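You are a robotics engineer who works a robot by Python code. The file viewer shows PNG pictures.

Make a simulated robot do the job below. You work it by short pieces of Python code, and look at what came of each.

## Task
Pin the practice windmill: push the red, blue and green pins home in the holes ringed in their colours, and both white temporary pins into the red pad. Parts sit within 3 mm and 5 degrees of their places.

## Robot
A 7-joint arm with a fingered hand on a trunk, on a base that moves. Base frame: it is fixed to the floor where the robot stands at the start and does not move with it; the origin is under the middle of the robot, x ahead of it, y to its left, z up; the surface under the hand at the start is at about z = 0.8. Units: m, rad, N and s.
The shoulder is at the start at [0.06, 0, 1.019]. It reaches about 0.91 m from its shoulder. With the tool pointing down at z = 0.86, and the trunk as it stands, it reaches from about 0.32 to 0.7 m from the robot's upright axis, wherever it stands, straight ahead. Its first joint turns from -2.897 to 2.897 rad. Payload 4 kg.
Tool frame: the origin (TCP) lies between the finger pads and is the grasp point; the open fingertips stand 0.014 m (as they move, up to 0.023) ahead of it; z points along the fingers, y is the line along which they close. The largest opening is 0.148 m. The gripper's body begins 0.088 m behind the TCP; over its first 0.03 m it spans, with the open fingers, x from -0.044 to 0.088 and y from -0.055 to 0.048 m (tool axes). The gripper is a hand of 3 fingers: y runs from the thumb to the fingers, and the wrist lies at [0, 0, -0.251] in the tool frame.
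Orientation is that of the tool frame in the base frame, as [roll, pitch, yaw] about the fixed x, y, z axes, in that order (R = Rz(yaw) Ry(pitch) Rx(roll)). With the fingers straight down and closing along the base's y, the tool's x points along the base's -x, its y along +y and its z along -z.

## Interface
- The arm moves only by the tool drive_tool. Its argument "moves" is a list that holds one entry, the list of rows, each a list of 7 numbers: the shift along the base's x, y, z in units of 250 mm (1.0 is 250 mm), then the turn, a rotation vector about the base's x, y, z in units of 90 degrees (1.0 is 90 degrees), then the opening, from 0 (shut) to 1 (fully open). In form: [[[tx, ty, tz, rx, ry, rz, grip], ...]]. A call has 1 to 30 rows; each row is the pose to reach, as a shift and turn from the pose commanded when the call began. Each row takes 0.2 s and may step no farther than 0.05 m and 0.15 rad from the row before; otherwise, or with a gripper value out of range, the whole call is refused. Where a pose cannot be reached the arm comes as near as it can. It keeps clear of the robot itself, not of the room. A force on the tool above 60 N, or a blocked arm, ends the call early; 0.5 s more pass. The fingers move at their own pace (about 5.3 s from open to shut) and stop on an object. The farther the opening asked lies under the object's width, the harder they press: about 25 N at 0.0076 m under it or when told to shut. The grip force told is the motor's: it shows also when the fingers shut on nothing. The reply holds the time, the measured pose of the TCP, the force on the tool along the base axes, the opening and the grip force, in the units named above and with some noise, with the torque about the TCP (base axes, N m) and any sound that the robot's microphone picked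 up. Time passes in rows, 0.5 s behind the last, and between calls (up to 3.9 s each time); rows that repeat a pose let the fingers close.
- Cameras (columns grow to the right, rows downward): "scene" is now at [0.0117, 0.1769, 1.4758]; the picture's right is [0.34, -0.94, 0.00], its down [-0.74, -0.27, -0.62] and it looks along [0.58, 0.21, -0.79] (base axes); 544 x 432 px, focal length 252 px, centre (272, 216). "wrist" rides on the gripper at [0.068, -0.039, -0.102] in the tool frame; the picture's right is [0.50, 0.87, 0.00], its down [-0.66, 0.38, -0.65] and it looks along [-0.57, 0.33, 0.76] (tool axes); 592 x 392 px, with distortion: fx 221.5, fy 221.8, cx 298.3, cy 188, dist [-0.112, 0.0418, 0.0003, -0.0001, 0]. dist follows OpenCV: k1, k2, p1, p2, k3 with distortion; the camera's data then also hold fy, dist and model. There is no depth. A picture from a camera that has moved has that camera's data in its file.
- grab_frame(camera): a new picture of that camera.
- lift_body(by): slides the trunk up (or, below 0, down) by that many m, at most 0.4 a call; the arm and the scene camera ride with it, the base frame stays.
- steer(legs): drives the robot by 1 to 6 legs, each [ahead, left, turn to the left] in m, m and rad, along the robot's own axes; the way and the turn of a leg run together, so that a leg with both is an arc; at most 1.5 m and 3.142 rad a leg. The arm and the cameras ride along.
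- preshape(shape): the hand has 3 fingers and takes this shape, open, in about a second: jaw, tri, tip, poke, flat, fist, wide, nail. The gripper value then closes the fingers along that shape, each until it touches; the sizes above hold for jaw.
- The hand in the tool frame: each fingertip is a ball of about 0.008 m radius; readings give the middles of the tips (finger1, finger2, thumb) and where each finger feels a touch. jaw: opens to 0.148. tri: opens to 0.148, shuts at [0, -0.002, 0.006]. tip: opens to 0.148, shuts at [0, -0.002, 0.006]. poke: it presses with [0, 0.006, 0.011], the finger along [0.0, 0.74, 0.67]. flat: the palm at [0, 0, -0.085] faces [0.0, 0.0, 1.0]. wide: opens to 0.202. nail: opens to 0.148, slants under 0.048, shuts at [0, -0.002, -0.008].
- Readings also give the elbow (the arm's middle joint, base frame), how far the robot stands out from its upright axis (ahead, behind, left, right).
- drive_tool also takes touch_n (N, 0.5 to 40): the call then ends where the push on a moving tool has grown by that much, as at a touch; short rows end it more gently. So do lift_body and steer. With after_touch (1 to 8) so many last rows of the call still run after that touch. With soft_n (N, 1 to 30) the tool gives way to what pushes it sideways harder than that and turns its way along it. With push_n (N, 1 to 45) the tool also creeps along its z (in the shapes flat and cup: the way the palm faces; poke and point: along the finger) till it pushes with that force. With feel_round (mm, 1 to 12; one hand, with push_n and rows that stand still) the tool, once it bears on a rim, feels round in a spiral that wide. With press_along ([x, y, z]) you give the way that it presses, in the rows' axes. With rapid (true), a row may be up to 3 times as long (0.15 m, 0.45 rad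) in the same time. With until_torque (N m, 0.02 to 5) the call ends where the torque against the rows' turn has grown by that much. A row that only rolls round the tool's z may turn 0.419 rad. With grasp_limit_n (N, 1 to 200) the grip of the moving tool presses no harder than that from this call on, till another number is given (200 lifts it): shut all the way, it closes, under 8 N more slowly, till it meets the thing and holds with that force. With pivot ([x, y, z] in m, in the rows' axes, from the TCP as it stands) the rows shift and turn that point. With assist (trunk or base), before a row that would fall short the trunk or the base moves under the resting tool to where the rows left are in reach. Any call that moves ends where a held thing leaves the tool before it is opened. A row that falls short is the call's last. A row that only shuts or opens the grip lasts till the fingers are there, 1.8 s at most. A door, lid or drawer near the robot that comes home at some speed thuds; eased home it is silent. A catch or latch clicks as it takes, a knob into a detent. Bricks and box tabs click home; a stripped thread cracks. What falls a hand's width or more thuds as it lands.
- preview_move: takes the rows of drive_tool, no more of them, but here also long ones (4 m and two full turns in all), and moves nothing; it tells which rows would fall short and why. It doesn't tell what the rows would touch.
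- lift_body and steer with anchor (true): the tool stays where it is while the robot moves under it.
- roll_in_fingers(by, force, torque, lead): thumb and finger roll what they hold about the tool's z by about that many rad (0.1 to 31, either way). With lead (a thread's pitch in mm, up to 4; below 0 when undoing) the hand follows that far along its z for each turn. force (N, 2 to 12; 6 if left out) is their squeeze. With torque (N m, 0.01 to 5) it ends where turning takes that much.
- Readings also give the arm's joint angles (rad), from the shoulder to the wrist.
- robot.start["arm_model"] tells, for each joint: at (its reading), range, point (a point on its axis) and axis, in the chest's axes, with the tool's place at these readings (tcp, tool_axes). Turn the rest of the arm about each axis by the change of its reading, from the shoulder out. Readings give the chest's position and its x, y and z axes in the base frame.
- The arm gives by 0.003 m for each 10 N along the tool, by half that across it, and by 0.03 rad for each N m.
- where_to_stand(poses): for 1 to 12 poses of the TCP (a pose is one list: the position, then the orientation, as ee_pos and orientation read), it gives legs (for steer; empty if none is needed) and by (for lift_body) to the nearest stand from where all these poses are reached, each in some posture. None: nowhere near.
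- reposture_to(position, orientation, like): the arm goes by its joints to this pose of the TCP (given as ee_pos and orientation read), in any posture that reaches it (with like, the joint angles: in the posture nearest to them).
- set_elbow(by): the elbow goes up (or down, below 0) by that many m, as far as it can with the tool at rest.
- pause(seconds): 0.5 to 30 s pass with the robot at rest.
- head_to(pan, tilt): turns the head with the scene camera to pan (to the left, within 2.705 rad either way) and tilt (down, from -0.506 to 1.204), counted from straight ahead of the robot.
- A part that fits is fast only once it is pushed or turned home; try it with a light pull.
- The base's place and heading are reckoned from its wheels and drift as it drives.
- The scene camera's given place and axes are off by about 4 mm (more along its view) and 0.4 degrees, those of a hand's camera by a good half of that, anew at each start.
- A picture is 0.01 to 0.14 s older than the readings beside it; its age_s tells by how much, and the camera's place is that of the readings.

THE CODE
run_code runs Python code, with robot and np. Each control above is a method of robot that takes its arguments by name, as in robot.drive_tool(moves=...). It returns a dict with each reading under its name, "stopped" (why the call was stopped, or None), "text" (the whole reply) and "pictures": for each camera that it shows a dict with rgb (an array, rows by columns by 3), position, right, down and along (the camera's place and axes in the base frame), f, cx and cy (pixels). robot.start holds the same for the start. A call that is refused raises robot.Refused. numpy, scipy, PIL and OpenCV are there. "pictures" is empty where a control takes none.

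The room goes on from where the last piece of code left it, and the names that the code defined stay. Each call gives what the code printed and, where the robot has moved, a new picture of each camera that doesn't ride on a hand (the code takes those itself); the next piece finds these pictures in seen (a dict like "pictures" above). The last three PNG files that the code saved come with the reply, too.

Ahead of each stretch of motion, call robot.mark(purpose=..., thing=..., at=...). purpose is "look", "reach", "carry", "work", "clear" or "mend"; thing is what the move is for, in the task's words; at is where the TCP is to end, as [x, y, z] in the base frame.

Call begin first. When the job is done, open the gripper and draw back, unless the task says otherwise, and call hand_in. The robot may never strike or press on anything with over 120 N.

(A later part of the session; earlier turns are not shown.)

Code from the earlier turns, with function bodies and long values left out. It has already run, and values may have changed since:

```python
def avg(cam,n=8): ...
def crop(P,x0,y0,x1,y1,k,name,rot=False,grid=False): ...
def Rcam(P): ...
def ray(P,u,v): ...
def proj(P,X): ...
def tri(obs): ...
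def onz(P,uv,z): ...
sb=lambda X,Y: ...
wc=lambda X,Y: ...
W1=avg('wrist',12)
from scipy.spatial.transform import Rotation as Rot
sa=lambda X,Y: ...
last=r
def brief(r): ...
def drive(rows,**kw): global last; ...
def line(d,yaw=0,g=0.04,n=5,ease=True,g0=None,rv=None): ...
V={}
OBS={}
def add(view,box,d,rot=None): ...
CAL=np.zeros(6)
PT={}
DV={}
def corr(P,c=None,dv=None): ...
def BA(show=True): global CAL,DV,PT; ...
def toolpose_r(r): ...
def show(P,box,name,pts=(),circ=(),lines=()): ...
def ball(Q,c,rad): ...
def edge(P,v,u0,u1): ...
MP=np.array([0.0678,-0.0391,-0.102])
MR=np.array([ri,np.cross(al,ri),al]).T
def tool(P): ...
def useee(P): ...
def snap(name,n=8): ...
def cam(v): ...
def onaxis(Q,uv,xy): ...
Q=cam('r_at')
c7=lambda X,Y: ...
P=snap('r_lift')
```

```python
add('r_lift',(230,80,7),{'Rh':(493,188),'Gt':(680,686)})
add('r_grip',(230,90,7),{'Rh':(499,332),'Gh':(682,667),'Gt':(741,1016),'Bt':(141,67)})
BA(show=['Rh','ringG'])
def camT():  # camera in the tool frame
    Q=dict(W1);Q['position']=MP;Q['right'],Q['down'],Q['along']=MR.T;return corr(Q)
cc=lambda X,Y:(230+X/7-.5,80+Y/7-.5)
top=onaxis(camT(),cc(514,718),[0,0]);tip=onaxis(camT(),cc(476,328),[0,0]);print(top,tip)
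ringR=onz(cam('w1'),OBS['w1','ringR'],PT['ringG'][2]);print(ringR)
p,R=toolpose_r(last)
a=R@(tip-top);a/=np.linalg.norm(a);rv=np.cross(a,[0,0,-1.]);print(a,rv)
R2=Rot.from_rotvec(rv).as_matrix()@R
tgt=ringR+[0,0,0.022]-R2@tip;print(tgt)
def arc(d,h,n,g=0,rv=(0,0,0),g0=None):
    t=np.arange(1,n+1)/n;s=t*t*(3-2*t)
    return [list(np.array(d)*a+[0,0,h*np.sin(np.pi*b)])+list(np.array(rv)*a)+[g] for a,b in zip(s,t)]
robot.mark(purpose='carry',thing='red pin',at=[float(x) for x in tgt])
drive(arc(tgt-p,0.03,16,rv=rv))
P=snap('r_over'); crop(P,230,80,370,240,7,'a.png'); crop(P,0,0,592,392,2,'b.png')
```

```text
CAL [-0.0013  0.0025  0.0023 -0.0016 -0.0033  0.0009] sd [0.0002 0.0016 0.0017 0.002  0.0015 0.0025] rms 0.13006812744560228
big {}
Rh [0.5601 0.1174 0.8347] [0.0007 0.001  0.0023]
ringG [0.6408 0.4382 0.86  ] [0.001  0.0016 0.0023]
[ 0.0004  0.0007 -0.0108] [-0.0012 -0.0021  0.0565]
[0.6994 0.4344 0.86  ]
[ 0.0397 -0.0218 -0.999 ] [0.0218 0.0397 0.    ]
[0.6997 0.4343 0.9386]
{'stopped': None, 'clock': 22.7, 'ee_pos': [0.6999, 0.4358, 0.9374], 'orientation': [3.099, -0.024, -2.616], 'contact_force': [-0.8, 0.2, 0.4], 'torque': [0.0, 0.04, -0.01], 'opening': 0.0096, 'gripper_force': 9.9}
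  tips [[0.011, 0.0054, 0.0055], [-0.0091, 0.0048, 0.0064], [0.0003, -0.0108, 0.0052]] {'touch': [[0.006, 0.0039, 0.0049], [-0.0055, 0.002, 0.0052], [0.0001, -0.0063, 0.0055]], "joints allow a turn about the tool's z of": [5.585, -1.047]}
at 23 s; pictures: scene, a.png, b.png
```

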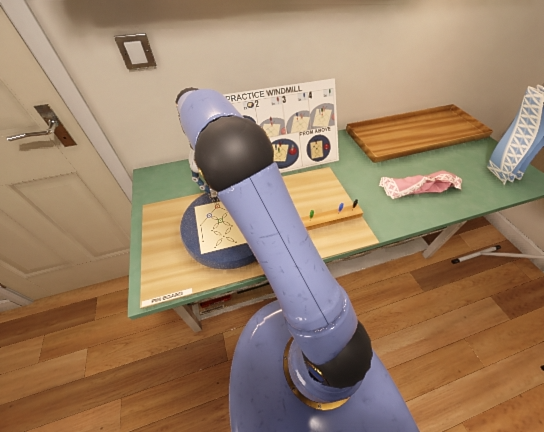

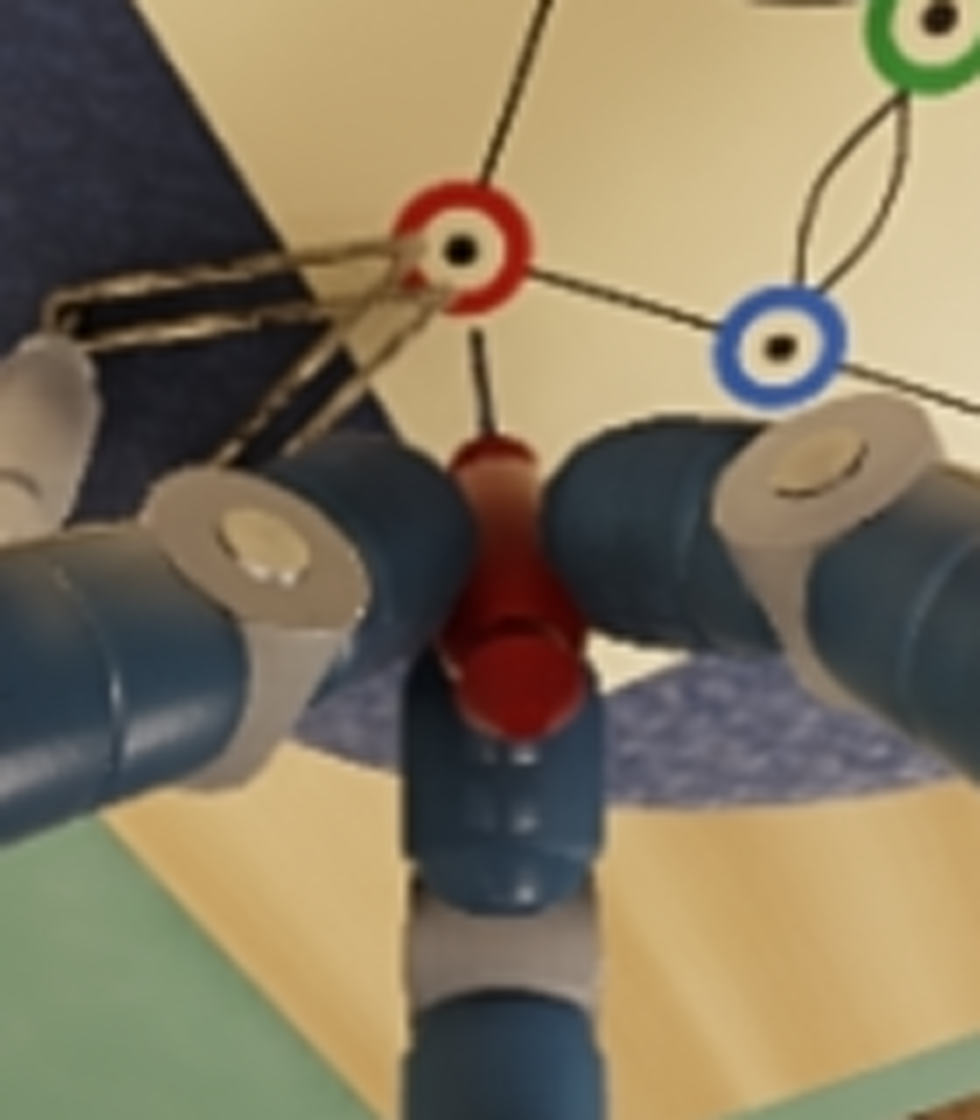

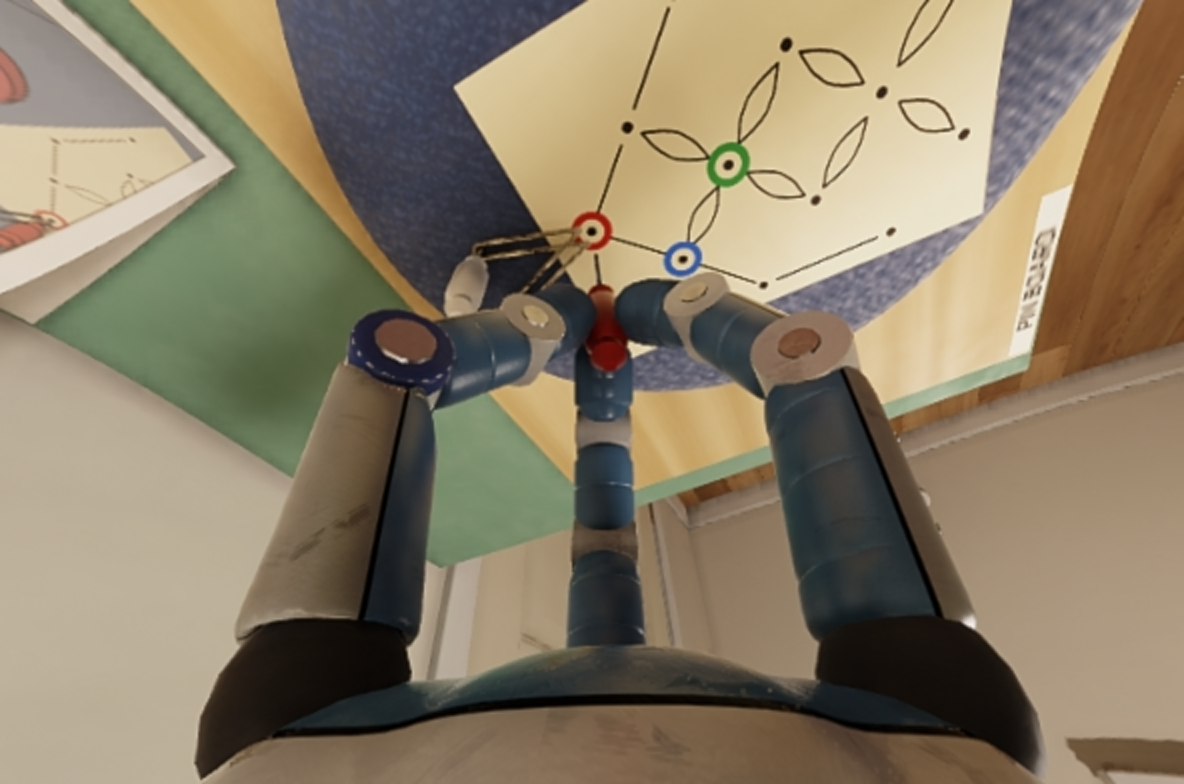

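```python
def dot(P,uv,rad=3.6):
    g=np.asarray(P['rgb']).mean(2);u,v=uv
    for it in range(6):
        x0,y0=int(round(u))-7,int(round(v))-7
        if x0<0 or y0<0 or x0+15>592 or y0+15>392: return None
        yy,xx=np.mgrid[y0:y0+15,x0:x0+15];a=g[y0:y0+15,x0:x0+15];m=(xx-u)**2+(yy-v)**2<=rad**2
        hi,lo=np.percentile(a[m],85),a[m].min();w=np.clip((hi-a)/(hi-lo+1e-6)-0.25,0,0.5)*m
        u,v=(w*xx).sum()/w.sum(),(w*yy).sum()/w.sum()
    return (u,v)
def autoadd(v,names,rad=3.6):
    for n in names:
        pr=proj(cam(v),PT[n]);d=dot(V[v],pr,rad)
        if d is None: continue
        print(n,pr.round(1),(np.array(d)-pr).round(2),end='; ');OBS[v,n]=d
    print()
PT['ringR']=ringR;PT['d1']=onz(cam('r_above'),OBS['r_above','d1'],0.86)
autoadd('r_over',['ringR','ringB','ringG'],3.8);autoadd('r_over',['d1','d2','d3','d4','d6','d8','d9'],5)
add('r_over',(0,0,2),{'c2':(454,88),'c4':(983,214)})
BA();print(DV['r_over'])
def tp(v):
    p,R=toolpose_r(V[v]['r']);d=DV.get(v,np.zeros(6));R2=Rot.from_rotvec(d[3:]).as_matrix()@R
    return p+R@MP+d[:3]-R2@MP,R2
top=onaxis(camT(),cc(520,717),[0,0]);tip=onaxis(camT(),cc(476,331),[0,0]);print(top,tip)
p,R=tp('r_over');print(p+R@top,p+R@tip,PT['ringR']-(p+R@tip))
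```

```text
ringR [295.6 114. ] [-0.31  1.38]; ringB [339.5 129.2] [1.54 0.05]; ringG [362.4  81.8] [1.36 0.24]; 
d1 [311.9  63.5] [ 1.33 -0.2 ]; d2 [391.3  20.8] [1.33 1.13]; d3 [405.8  99.1] [1.58 0.57]; d4 [438.7  45.4] [1.77 0.29]; d6 [479.5  66.7] [ 1.96 -0.02]; d8 [443.8 114.2] [1.22 1.22]; d9 [380.  141.4] [1.12 0.67]; 
CAL [-0.0015  0.0026  0.002  -0.0029 -0.0026 -0.0001] sd [0.0002 0.0016 0.0017 0.0013 0.0013 0.0016] rms 0.1278749688648059
big {}
Bt [0.5564 0.0674 0.8874] [0.0007 0.001  0.0021]
Gh [0.5633 0.1674 0.8351] [0.0007 0.001  0.0022]
Gt [0.5623 0.1668 0.8875] [0.0006 0.001  0.0021]
Rh [0.5603 0.1175 0.8351] [0.0007 0.001  0.0022]
Rt [0.5594 0.1172 0.8874] [0.0007 0.001  0.0021]
pad2 [0.6165 0.3184 0.8824] [0.0007 0.0013 0.0021]
ringB [0.6723 0.4666 0.8608] [0.0007 0.0011 0.0021]
ringG [0.6404 0.4384 0.8608] [0.0007 0.0011 0.0021]
ringR [0.7004 0.4349 0.8608] [0.0007 0.0011 0.0021]
[ 0.0001 -0.0002 -0.0003 -0.0005 -0.0004  0.    ]
[ 0.0006  0.001  -0.0111] [-0.0012 -0.0022  0.0552]
[0.6995 0.4359 0.9482] [0.6999 0.4357 0.8818] [ 0.0005 -0.0007 -0.021 ]
at 23 s; pictures: none, as the robot has not moved
```

```python
d=PT['ringR']+[0,0,0.003]-(p+R@tip)
robot.mark(purpose='carry',thing='red pin',at=[float(x) for x in p+d])
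drive(line(d,g=0,n=5),touch_n=2.5)
P=snap('r_near'); crop(P,265,105,335,195,12,'a.png')
autoadd('r_near',['ringB','ringG'],4.2);autoadd('r_near',['d1','d2','d3','d4','d6','d8'],5.5)
BA(show=['ringR']);p,R=tp('r_near');print(PT['ringR']-(p+R@tip))
```

```text
{'stopped': None, 'clock': 24.1, 'ee_pos': [0.7, 0.4335, 0.9189], 'orientation': [3.099, -0.024, -2.616], 'contact_force': [0.1, -0.4, -0.1], 'torque': [0.0, 0.03, -0.01], 'opening': 0.0096, 'gripper_force': 10.7}
  tips [[0.011, 0.0054, 0.0055], [-0.0091, 0.0048, 0.0064], [0.0003, -0.0108, 0.0052]] {'touch': [[0.0057, 0.0037, 0.0047], [-0.0044, 0.0028, 0.0063], [0.0003, -0.0064, 0.0053]], "joints allow a turn about the tool's z of": [5.585, -1.047]}
ringB [346.1 141.2] [ 0.61 -0.77]; ringG [371.7  91.8] [ 0.15 -1.45]; 
d1 [317.3  71.8] [ 0.11 -1.78]; d2 [404.7  27.3] [ 0.41 -1.95]; d3 [417.7 110.2] [ 0.48 -1.4 ]; d4 [455.5  53. ] [ 0.66 -1.71]; d6 [498.9  75. ] [ 0.76 -1.56]; d8 [457.  126.2] [ 0.3  -1.05]; 
CAL [-0.0015  0.0027  0.0022 -0.0027 -0.0025 -0.0002] sd [0.0002 0.0016 0.0017 0.0012 0.0012 0.0015] rms 0.12641596677384642
big {}
ringR [0.7002 0.4346 0.8609] [0.0007 0.0011 0.0021]
[ 0.0001  0.0006 -0.0028]
at 24 s; pictures: scene, a.png
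```

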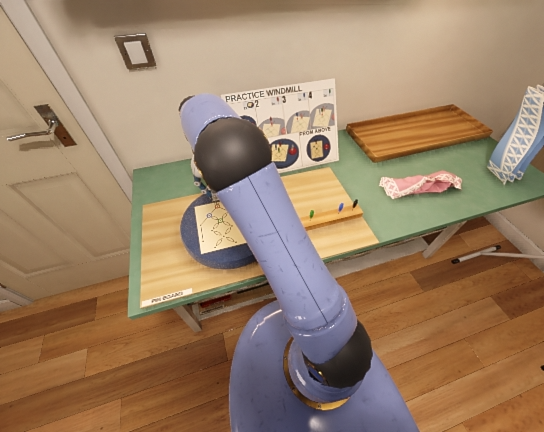

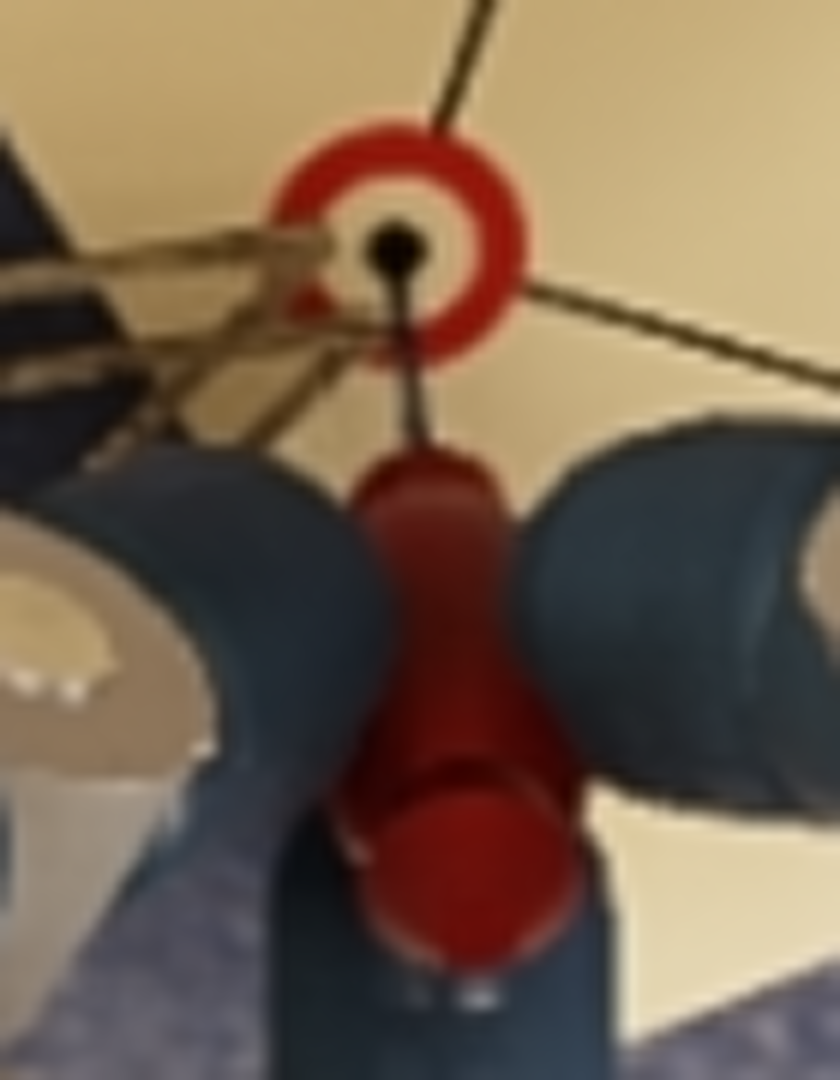

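```python
robot.mark(purpose='work',thing='red pin into the red-ringed hole',at=[0.700,0.434,0.890])
drive([[0.0001,0.0005,-z,0,0,0,0] for z in [0.001,0.003,0.005,0.007,0.009,0.011]],touch_n=3)
P=snap('r_in'); crop(P,265,105,335,195,12,'a.png')
p,R=tp('r_in');print(PT['ringR']-(p+R@tip))
```

```text
{'stopped': None, 'clock': 25.8, 'ee_pos': [0.7, 0.4362, 0.9081], 'orientation': [3.099, -0.024, -2.616], 'contact_force': [0.1, -0.6, -0.1], 'torque': [0.0, 0.03, 0.02], 'opening': 0.0093, 'gripper_force': 10.6}
  tips [[0.0104, 0.0068, 0.0055], [-0.0101, 0.0047, 0.0058], [0.0003, -0.0108, 0.0052]] {'touch': [[0.0062, 0.0038, 0.0052], [-0.0049, 0.003, 0.0062], [0.0006, -0.0067, 0.0049]], "joints allow a turn about the tool's z of": [5.585, -1.745]}
[ 0.0004 -0.0017  0.0081]
at 26 s; pictures: scene, a.png
```

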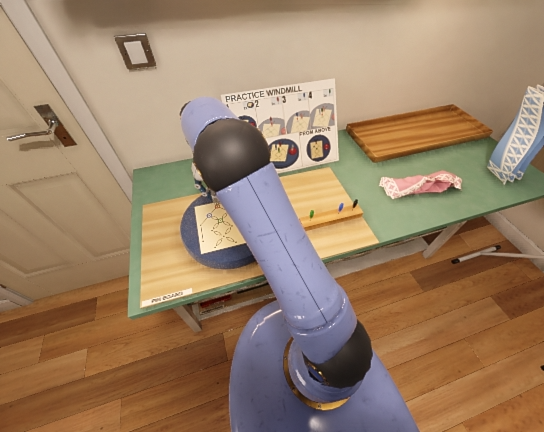

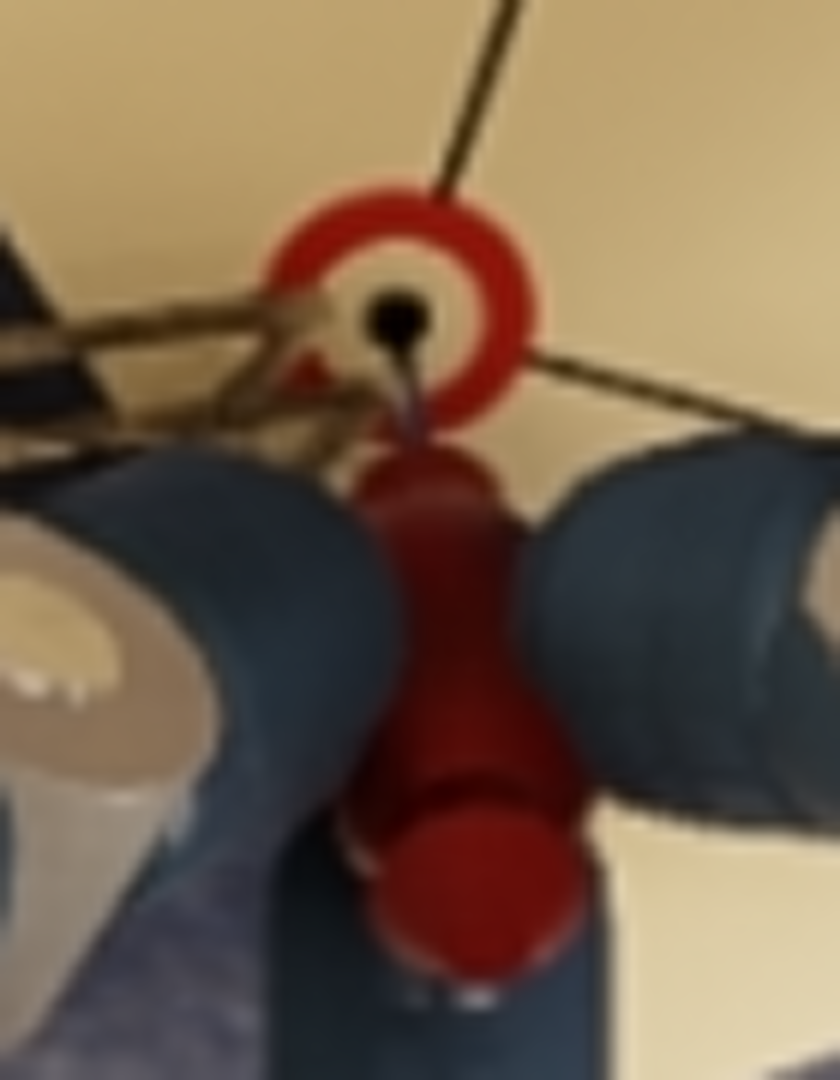

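```python
drive([[0.0002,-0.0008,-z,0,0,0,0] for z in np.arange(0.002,0.0225,0.002)],touch_n=7)
print(last['text'][:300])
P=snap('r_home'); crop(P,265,105,335,195,12,'a.png')
p,R=tp('r_home');print(PT['ringR']-(p+R@tip))
```

```text
{'stopped': "stopped in row 7: the force on the tool changed by as much as was asked; the commanded pose now lies on the row's line, as far along as the tool got", 'clock': 27.8, 'ee_pos': [0.6998, 0.4344, 0.9007], 'orientation': [3.099, -0.024, -2.616], 'contact_force': [-0.1, 0.1, 2.2], 'torque': [0.02, 0.03, -0.02], 'opening': 0.0101, 'gripper_force': 15.4}
  tips [[0.0101, 0.0061, 0.0048], [-0.0092, 0.0049, 0.005], [-0.0003, -0.011, 0.0039]] {'touch': [[0.0057, 0.0037, 0.0049], [-0.0056, 0.0027, 0.005], [0.0006, -0.0062, 0.0049]], "joints allow a turn about the tool's z of": [5.585, -1.745], 'heard': 'snap', 'stopped in row 7': "the force on the tool changed by as much as was asked; the commanded pose now lies on the row's line, as far along as the tool got"}
clock: 27.8
ee_pos: [0.6998, 0.4344, 0.9007]
orientation: [3.099, -0.024, -2.616]
contact_force: [-0.1, 0.1, 2.2]
torque: [0.02, 0.03, -0.02]
opening: 0.0101
gripper_force: 15.4
shape: jaw
fingertips: [[0.0101, 0.0061, 0.0048], [-0.0092, 0.0049, 0.005], [-0.0003, -0.011, 0.0039]]
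touch: [[0.0057, 0.
[0.0006 0.0001 0.0155]
at 28 s; pictures: scene, a.png
```

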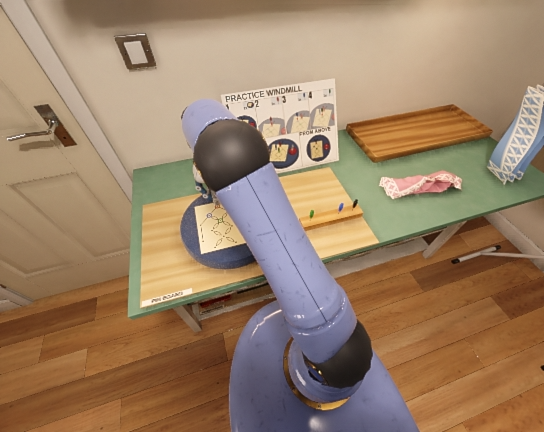

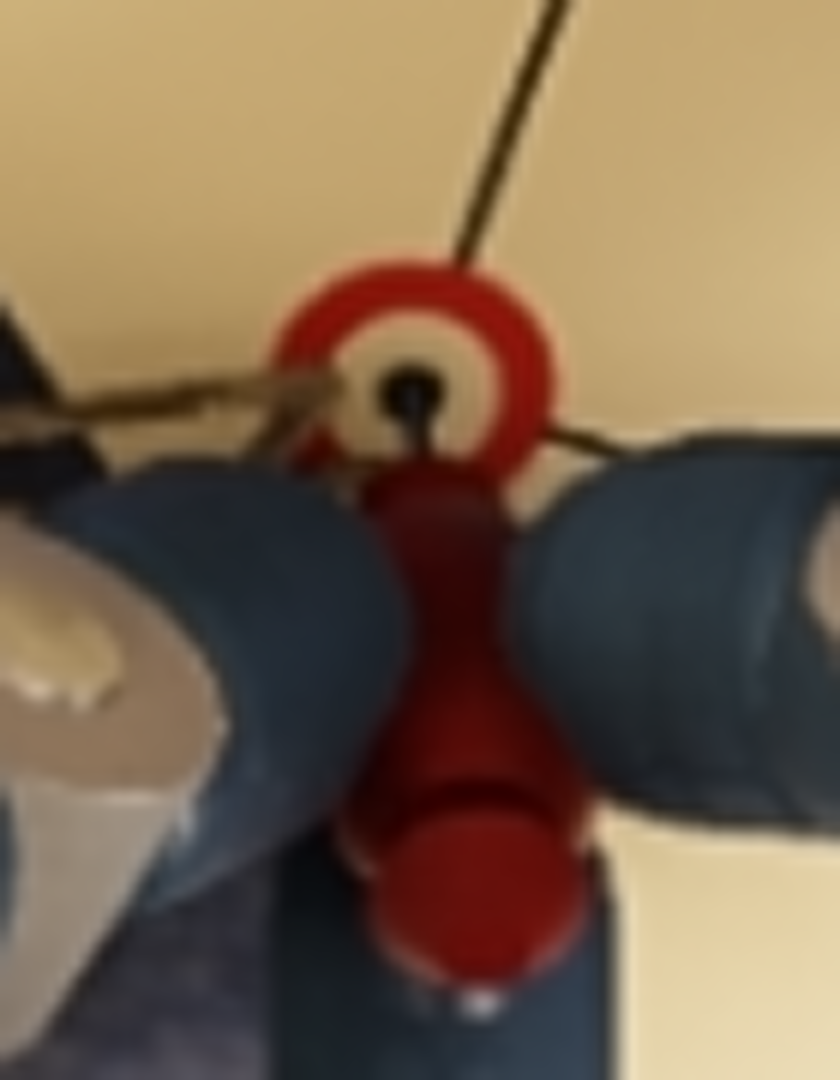

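```python
robot.mark(purpose='work',thing='red pin (light pull to check)',at=[0.700,0.434,0.903])
drive([[0,0,z,0,0,0,0] for z in [0.001,0.002,0.0025,0.0025,0.0025]],touch_n=4.5)
P=snap('r_pull'); crop(P,265,105,335,195,12,'a.png'); crop(P,0,0,592,392,2,'b.png')
```

```text
{'stopped': None, 'clock': 29.1, 'ee_pos': [0.7007, 0.4346, 0.9019], 'orientation': [3.099, -0.024, -2.616], 'contact_force': [-1.0, 0.5, -2.0], 'torque': [0.05, -0.01, -0.02], 'opening': 0.0091, 'gripper_force': 10.2}
  tips [[0.0111, 0.0071, 0.0061], [-0.0089, 0.0067, 0.006], [0.0002, -0.0109, 0.0056]] {'mean force': [0.09, 0.35, -0.93], 'touch': [[0.0062, 0.0044, 0.0059], [-0.0054, 0.0031, 0.0067], [-0.0002, -0.0051, 0.0048]], "joints allow a turn about the tool's z of": [5.585, -1.745]}
at 29 s; pictures: scene, a.png, b.png
```

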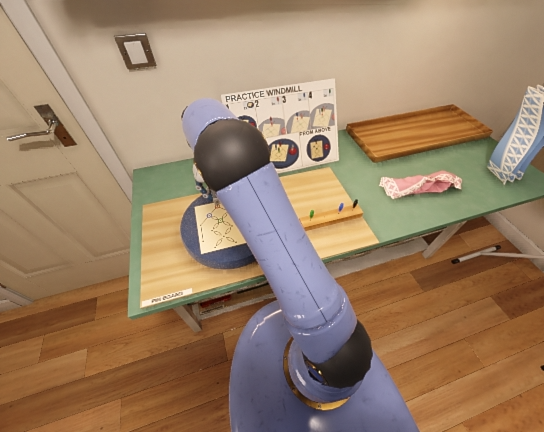

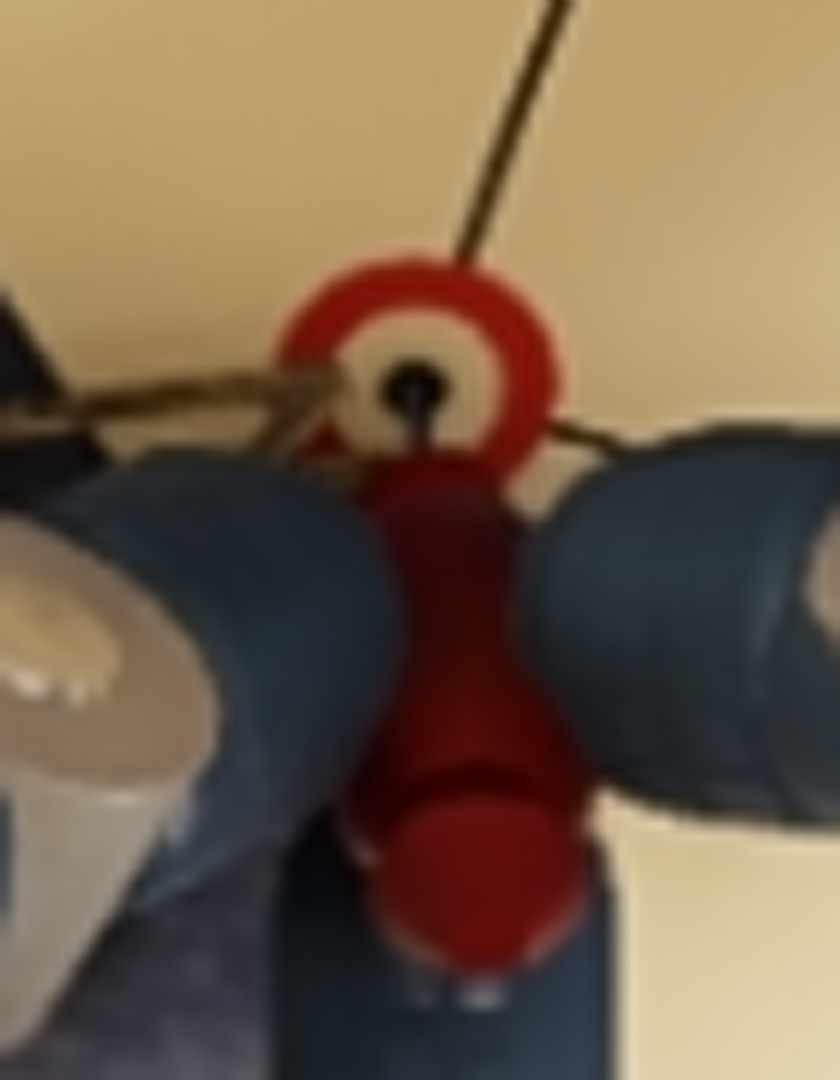

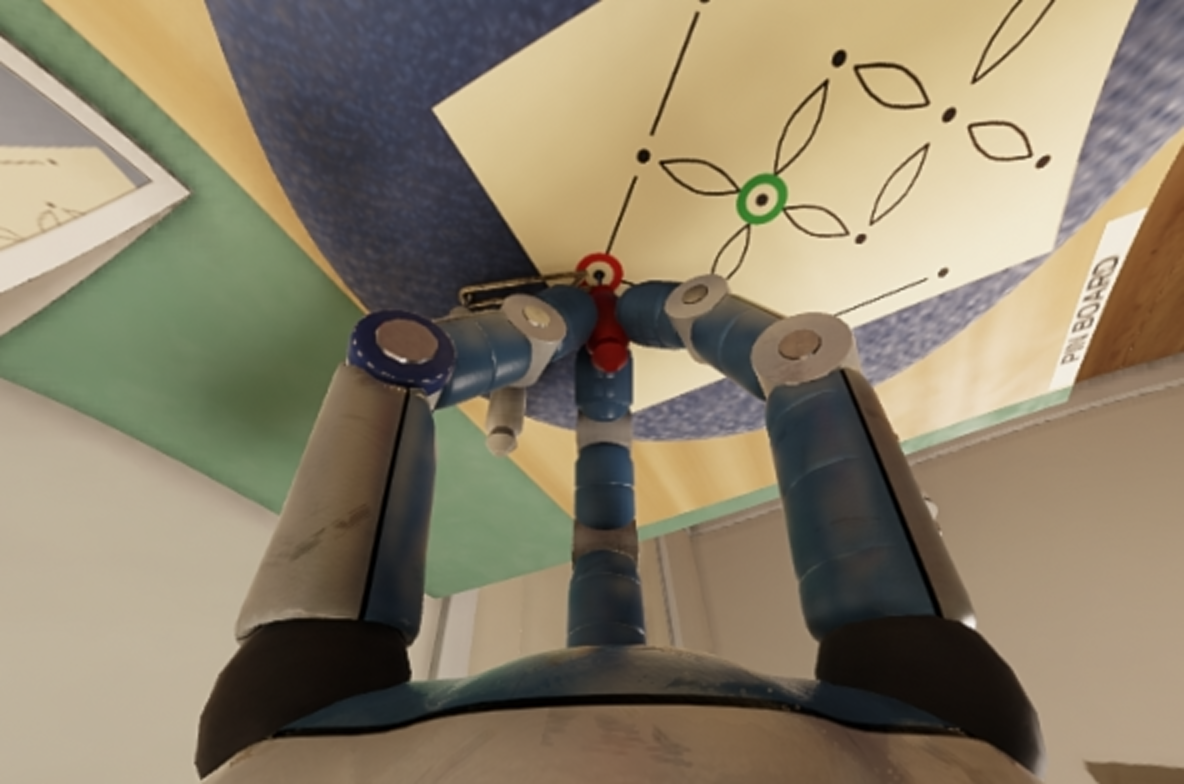

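```python
def Ryaw(y): return Rot.from_euler('xyz',[np.pi,0,np.pi+np.radians(y)]).as_matrix()
robot.mark(purpose='clear',thing='red pin',at=[0.700,0.434,0.95])
drive([[0,0,-0.0005,0,0,0,0.028]]*2+line([0,0,0.05],g=0.028,n=5))
P=snap('r_done'); crop(P,200,70,400,220,6,'a.png')
p,R=toolpose_r(last)
tgt=PT['Bt']+[0,0,0.04]
rv=Rot.from_matrix(Ryaw(-32)@R.T).as_rotvec()
robot.mark(purpose='reach',thing='blue pin',at=[float(x) for x in PT['Bt']-[0,0,0.012]])
drive(arc(tgt-p,0.025,16,g=0.03,rv=rv))
P=snap('b_above'); crop(P,0,0,592,392,2,'b.png');crop(P,190,80,430,200,5,'c.png')
```

```text
{'stopped': None, 'clock': 31.7, 'ee_pos': [0.7016, 0.435, 0.9509], 'orientation': [3.099, -0.024, -2.616], 'contact_force': [0.4, -0.2, -0.3], 'torque': [0.03, -0.03, -0.01], 'opening': 0.0266, 'gripper_force': 0.0}
  tips [[0.019, 0.0107, 0.0052], [-0.0189, 0.0109, 0.0057], [0.0003, -0.0217, 0.0064]] {"joints allow a turn about the tool's z of": [5.585, -1.047]}
{'stopped': None, 'clock': 35.3, 'ee_pos': [0.5551, 0.0673, 0.9293], 'orientation': [-3.133, 0.0, 2.582], 'contact_force': [-0.1, 0.1, 0.0], 'torque': [0.0, 0.0, 0.03], 'opening': 0.0286, 'gripper_force': 0.0}
  tips [[0.0204, 0.012, 0.0059], [-0.0201, 0.0115, 0.0066], [0.0002, -0.0232, 0.0057]] {"joints allow a turn about the tool's z of": [5.585, -1.222]}
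at 35 s; pictures: scene, a.png, b.png, c.png
```

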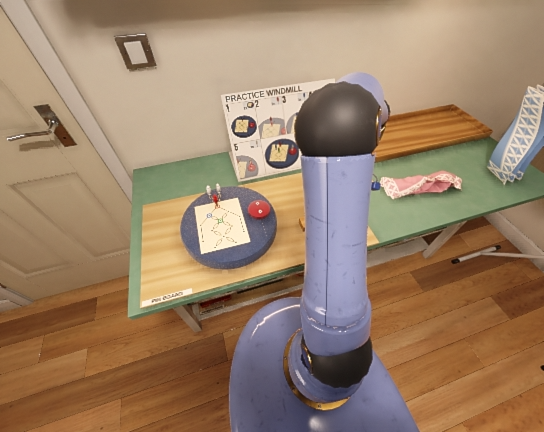

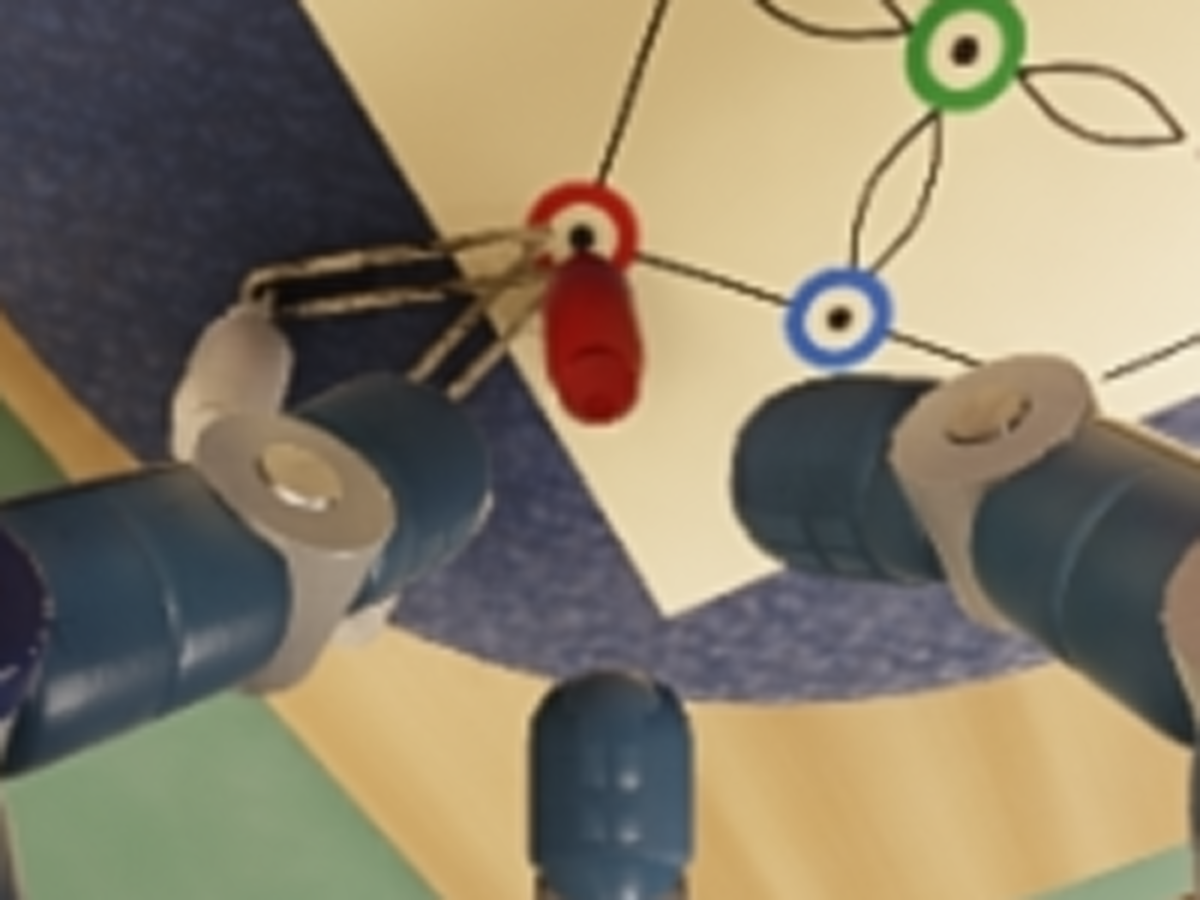

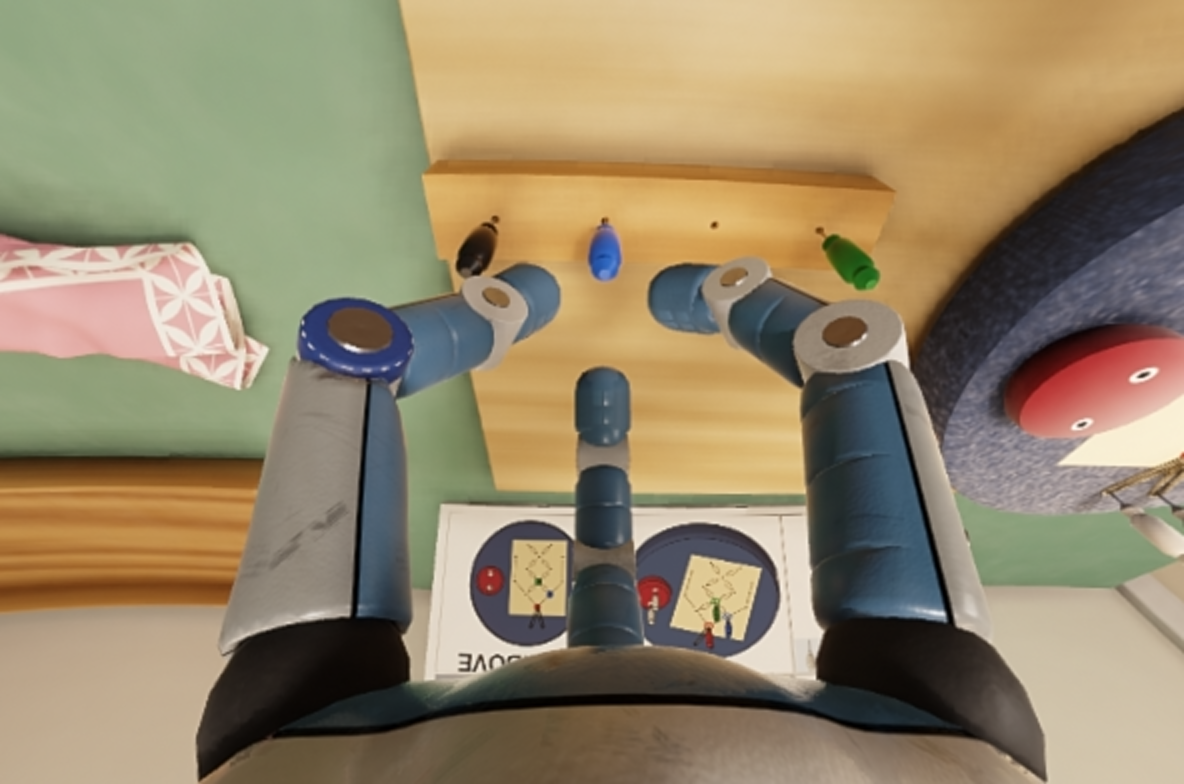

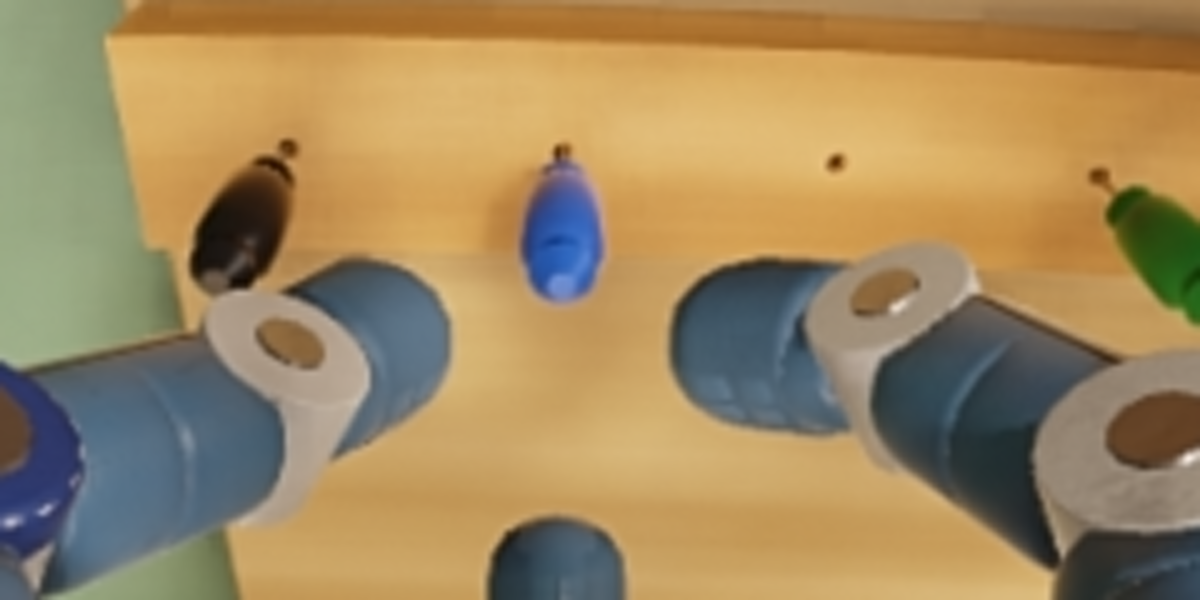

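```python
add('b_above',(190,80,5),{'Kh':(288,148),'Bh':(562,151),'Rh':(836,162),'Gh':(1099,176),'Bt':(561,287),'Kt':(214,280)})
add('b_above',(0,0,2),{'Gt':(872,282),'pad2':(1143.5,375.5),'pad1':(1081.5,424.5)})
autoadd('r_done',['ringB','ringG'],3.8);autoadd('r_done',['d1','d2','d3','d4','d6','d8'],5)
BA()
p,R=tp('b_above');print(p,R[:,2],DV['b_above'])
print('red top',onaxis(cam('r_done'),(200+600/6-.5,70+406/6-.5),PT['ringR']))
crop(P,490,150,592,290,8,'a.png');crop(P,210,240,410,345,6,'b.png',rot=True)
```

```text
ringB [340. 122.] [-0.57  0.65]; ringG [361.1  76.5] [-0.74  1.48]; 
d1 [313.6  58.6] [-0.36  1.55]; d2 [387.8  19.6] [-0.97  2.07]; d3 [402.6  93.4] [-0.86  1.14]; d4 [433.  42.] [-1.2   1.85]; d6 [472.1  62. ] [-1.44  1.66]; d8 [438.7 108.6] [-1.08  1.08]; 
CAL [-0.0015  0.0032  0.0025 -0.0021 -0.0018  0.0012] sd [0.0002 0.0014 0.0015 0.0012 0.001  0.0012] rms 0.14774060940589964
big {}
Bh [0.5572 0.0681 0.8351] [0.0005 0.0004 0.0021]
Bt [0.5566 0.068  0.8873] [0.0004 0.0004 0.0021]
Gh [0.5635 0.1682 0.8351] [0.0004 0.0005 0.0021]
Gt [0.5625 0.1677 0.8873] [0.0004 0.0005 0.0021]
Kh [0.5542 0.0183 0.8351] [0.0005 0.0005 0.0021]
Rh [0.5604 0.1182 0.8351] [0.0004 0.0004 0.0021]
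Rt [0.5597 0.1179 0.8873] [0.0004 0.0004 0.0021]
pad1 [0.6503 0.3156 0.8827] [0.0007 0.0009 0.0021]
pad2 [0.6166 0.3183 0.8827] [0.0005 0.0009 0.0021]
ringB [0.6723 0.4671 0.8609] [0.0004 0.0005 0.0021]
ringG [0.6406 0.4388 0.8609] [0.0004 0.0005 0.0021]
ringR [0.7005 0.4353 0.8609] [0.0004 0.0006 0.0021]
[0.5553 0.0673 0.9288] [-0.0045 -0.007  -1.    ] [ 0.0002  0.     -0.0005  0.0003 -0.     -0.0009]
red top [0.7004 0.4354 0.9128]
at 35 s; pictures: a.png, b.png
```

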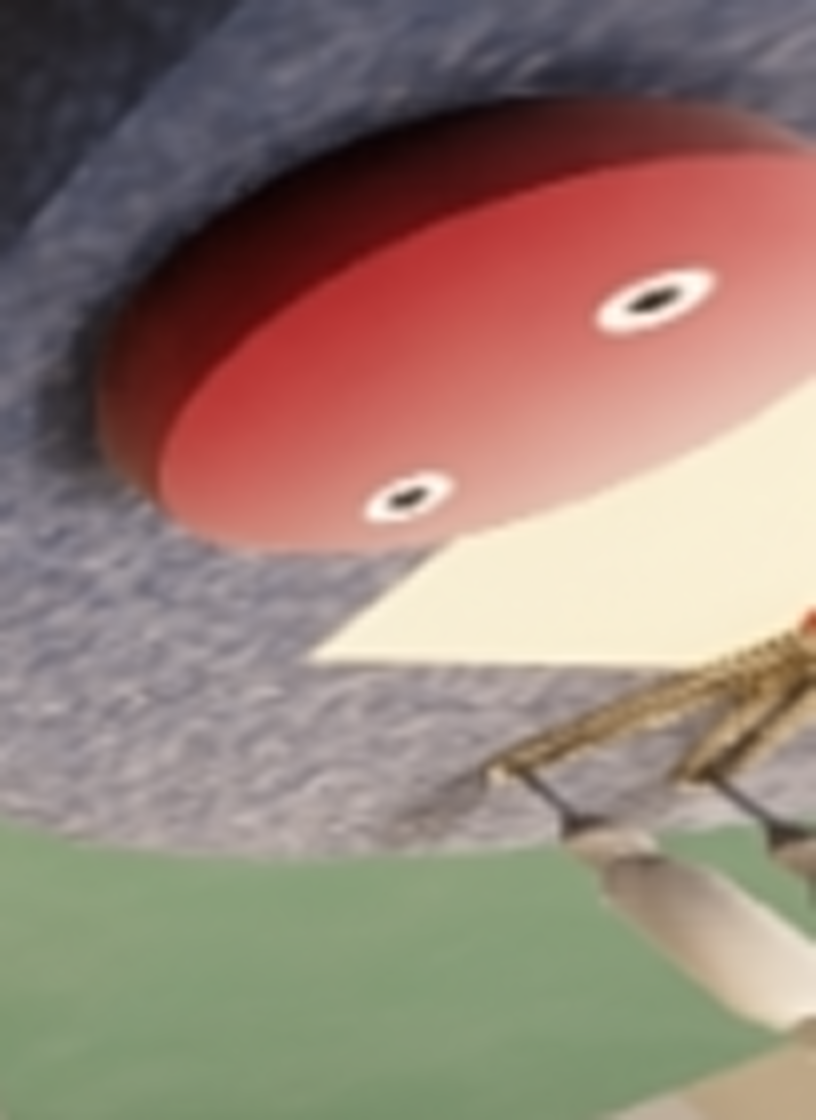

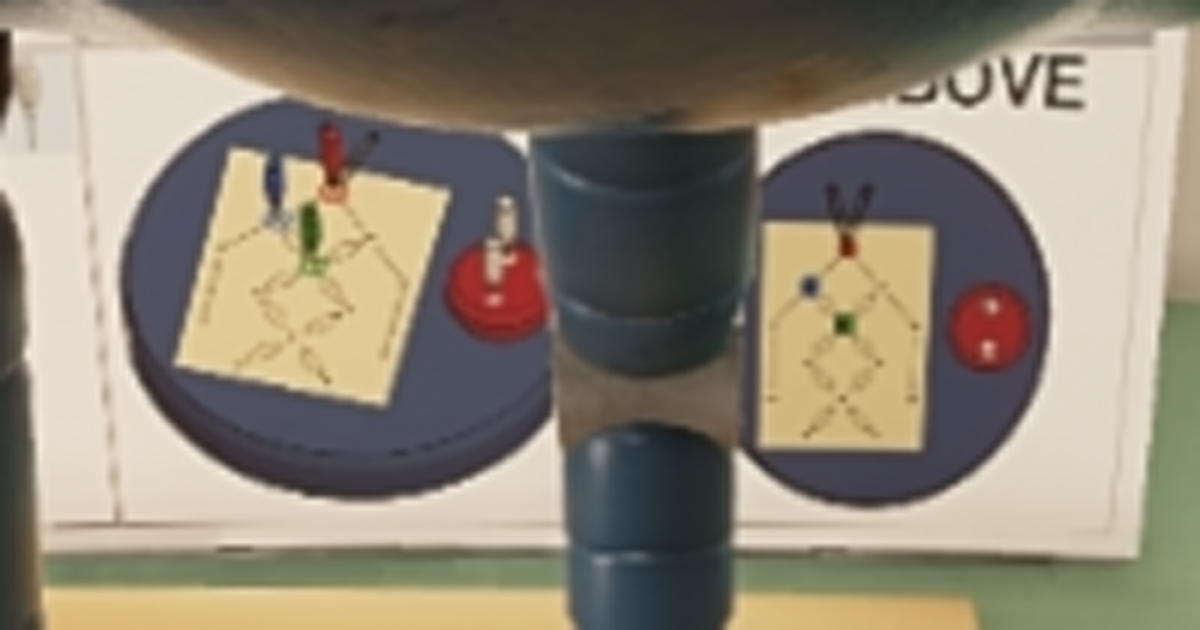

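```python
add('b_above',(490,150,8),{'pad2':(655,300),'pad1':(408,497),'c2':(308,659)})
def pick(name,top_,hole,view,yaw,g=0.026):
    p,R=tp(view)
    tgt=np.r_[top_[:2]*0.67+hole[:2]*0.33,top_[2]-0.012]
    rv=Rot.from_matrix(Ryaw(yaw)@R.T).as_rotvec()*0.6
    robot.mark(purpose='reach',thing=name,at=[float(x) for x in tgt])
    r=drive(line(tgt-p,g=g,n=7,rv=rv))
    e=tgt-np.array(r['ee_pos']);print('err',e)
    if r['stopped'] or np.linalg.norm(r['contact_force'])>3: return False
    e=e*0.5;e[2]=0
    r=drive([list(e)+[0,0,0,0.0]]*4,grasp_limit_n=15)
    return 0.007<r['opening']<0.013
if pick('blue pin',PT['Bt'],PT['Bh'],'b_above',-32):
    P=snap('b_grip'); crop(P,230,80,370,240,7,'a.png')
    robot.mark(purpose='carry',thing='blue pin',at=[0.672,0.467,0.935])
    drive([[0,0,z,0,0,0,0] for z in [0.002,0.005,0.009,0.014,0.02,0.028,0.04,0.052,0.06]])
    P=snap('b_lift'); crop(P,230,80,370,240,7,'b.png')
```

```text
{'stopped': None, 'clock': 37.1, 'ee_pos': [0.5563, 0.0681, 0.875], 'orientation': [-3.141, -0.001, 2.583], 'contact_force': [0.6, -0.6, 1.1], 'torque': [0.03, 0.05, 0.0], 'opening': 0.0269, 'gripper_force': 0.0}
  tips [[0.0179, 0.0105, 0.0061], [-0.0176, 0.011, 0.0062], [0.0006, -0.0207, 0.0059]] {"joints allow a turn about the tool's z of": [5.585, -2.269]}
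err [ 0.0005 -0.0001  0.0003]
{'stopped': None, 'clock': 39.0, 'ee_pos': [0.5563, 0.0682, 0.875], 'orientation': [-3.141, -0.001, 2.583], 'contact_force': [0.2, -0.3, 0.2], 'torque': [0.02, 0.0, -0.02], 'opening': 0.0104, 'gripper_force': 14.9}
  tips [[0.0102, 0.0059, 0.0045], [-0.0091, 0.0052, 0.005], [-0.0003, -0.0106, 0.0052]] {'mean force': [0.23, -0.26, 0.05], 'touch': [[0.0057, 0.0038, 0.0057], [-0.0054, 0.0033, 0.0058], [0.0004, -0.006, 0.0052]], "joints allow a turn about the tool's z of": [5.585, -2.269]}
{'stopped': None, 'clock': 41.3, 'ee_pos': [0.5567, 0.0663, 0.9356], 'orientation': [-3.141, 0.0, 2.583], 'contact_force': [1.2, 0.3, -0.4], 'torque': [0.02, 0.02, 0.04], 'opening': 0.0104, 'gripper_force': 15.3}
  tips [[0.0102, 0.0059, 0.0045], [-0.0103, 0.0047, 0.0052], [-0.0003, -0.0106, 0.0052]] {'touch': [[0.0061, 0.0045, 0.0049], [-0.0051, 0.0028, 0.005], [0.0011, -0.0056, 0.0053]], "joints allow a turn about the tool's z of": [5.585, -1.222]}
at 41 s; pictures: scene, a.png, b.png
```

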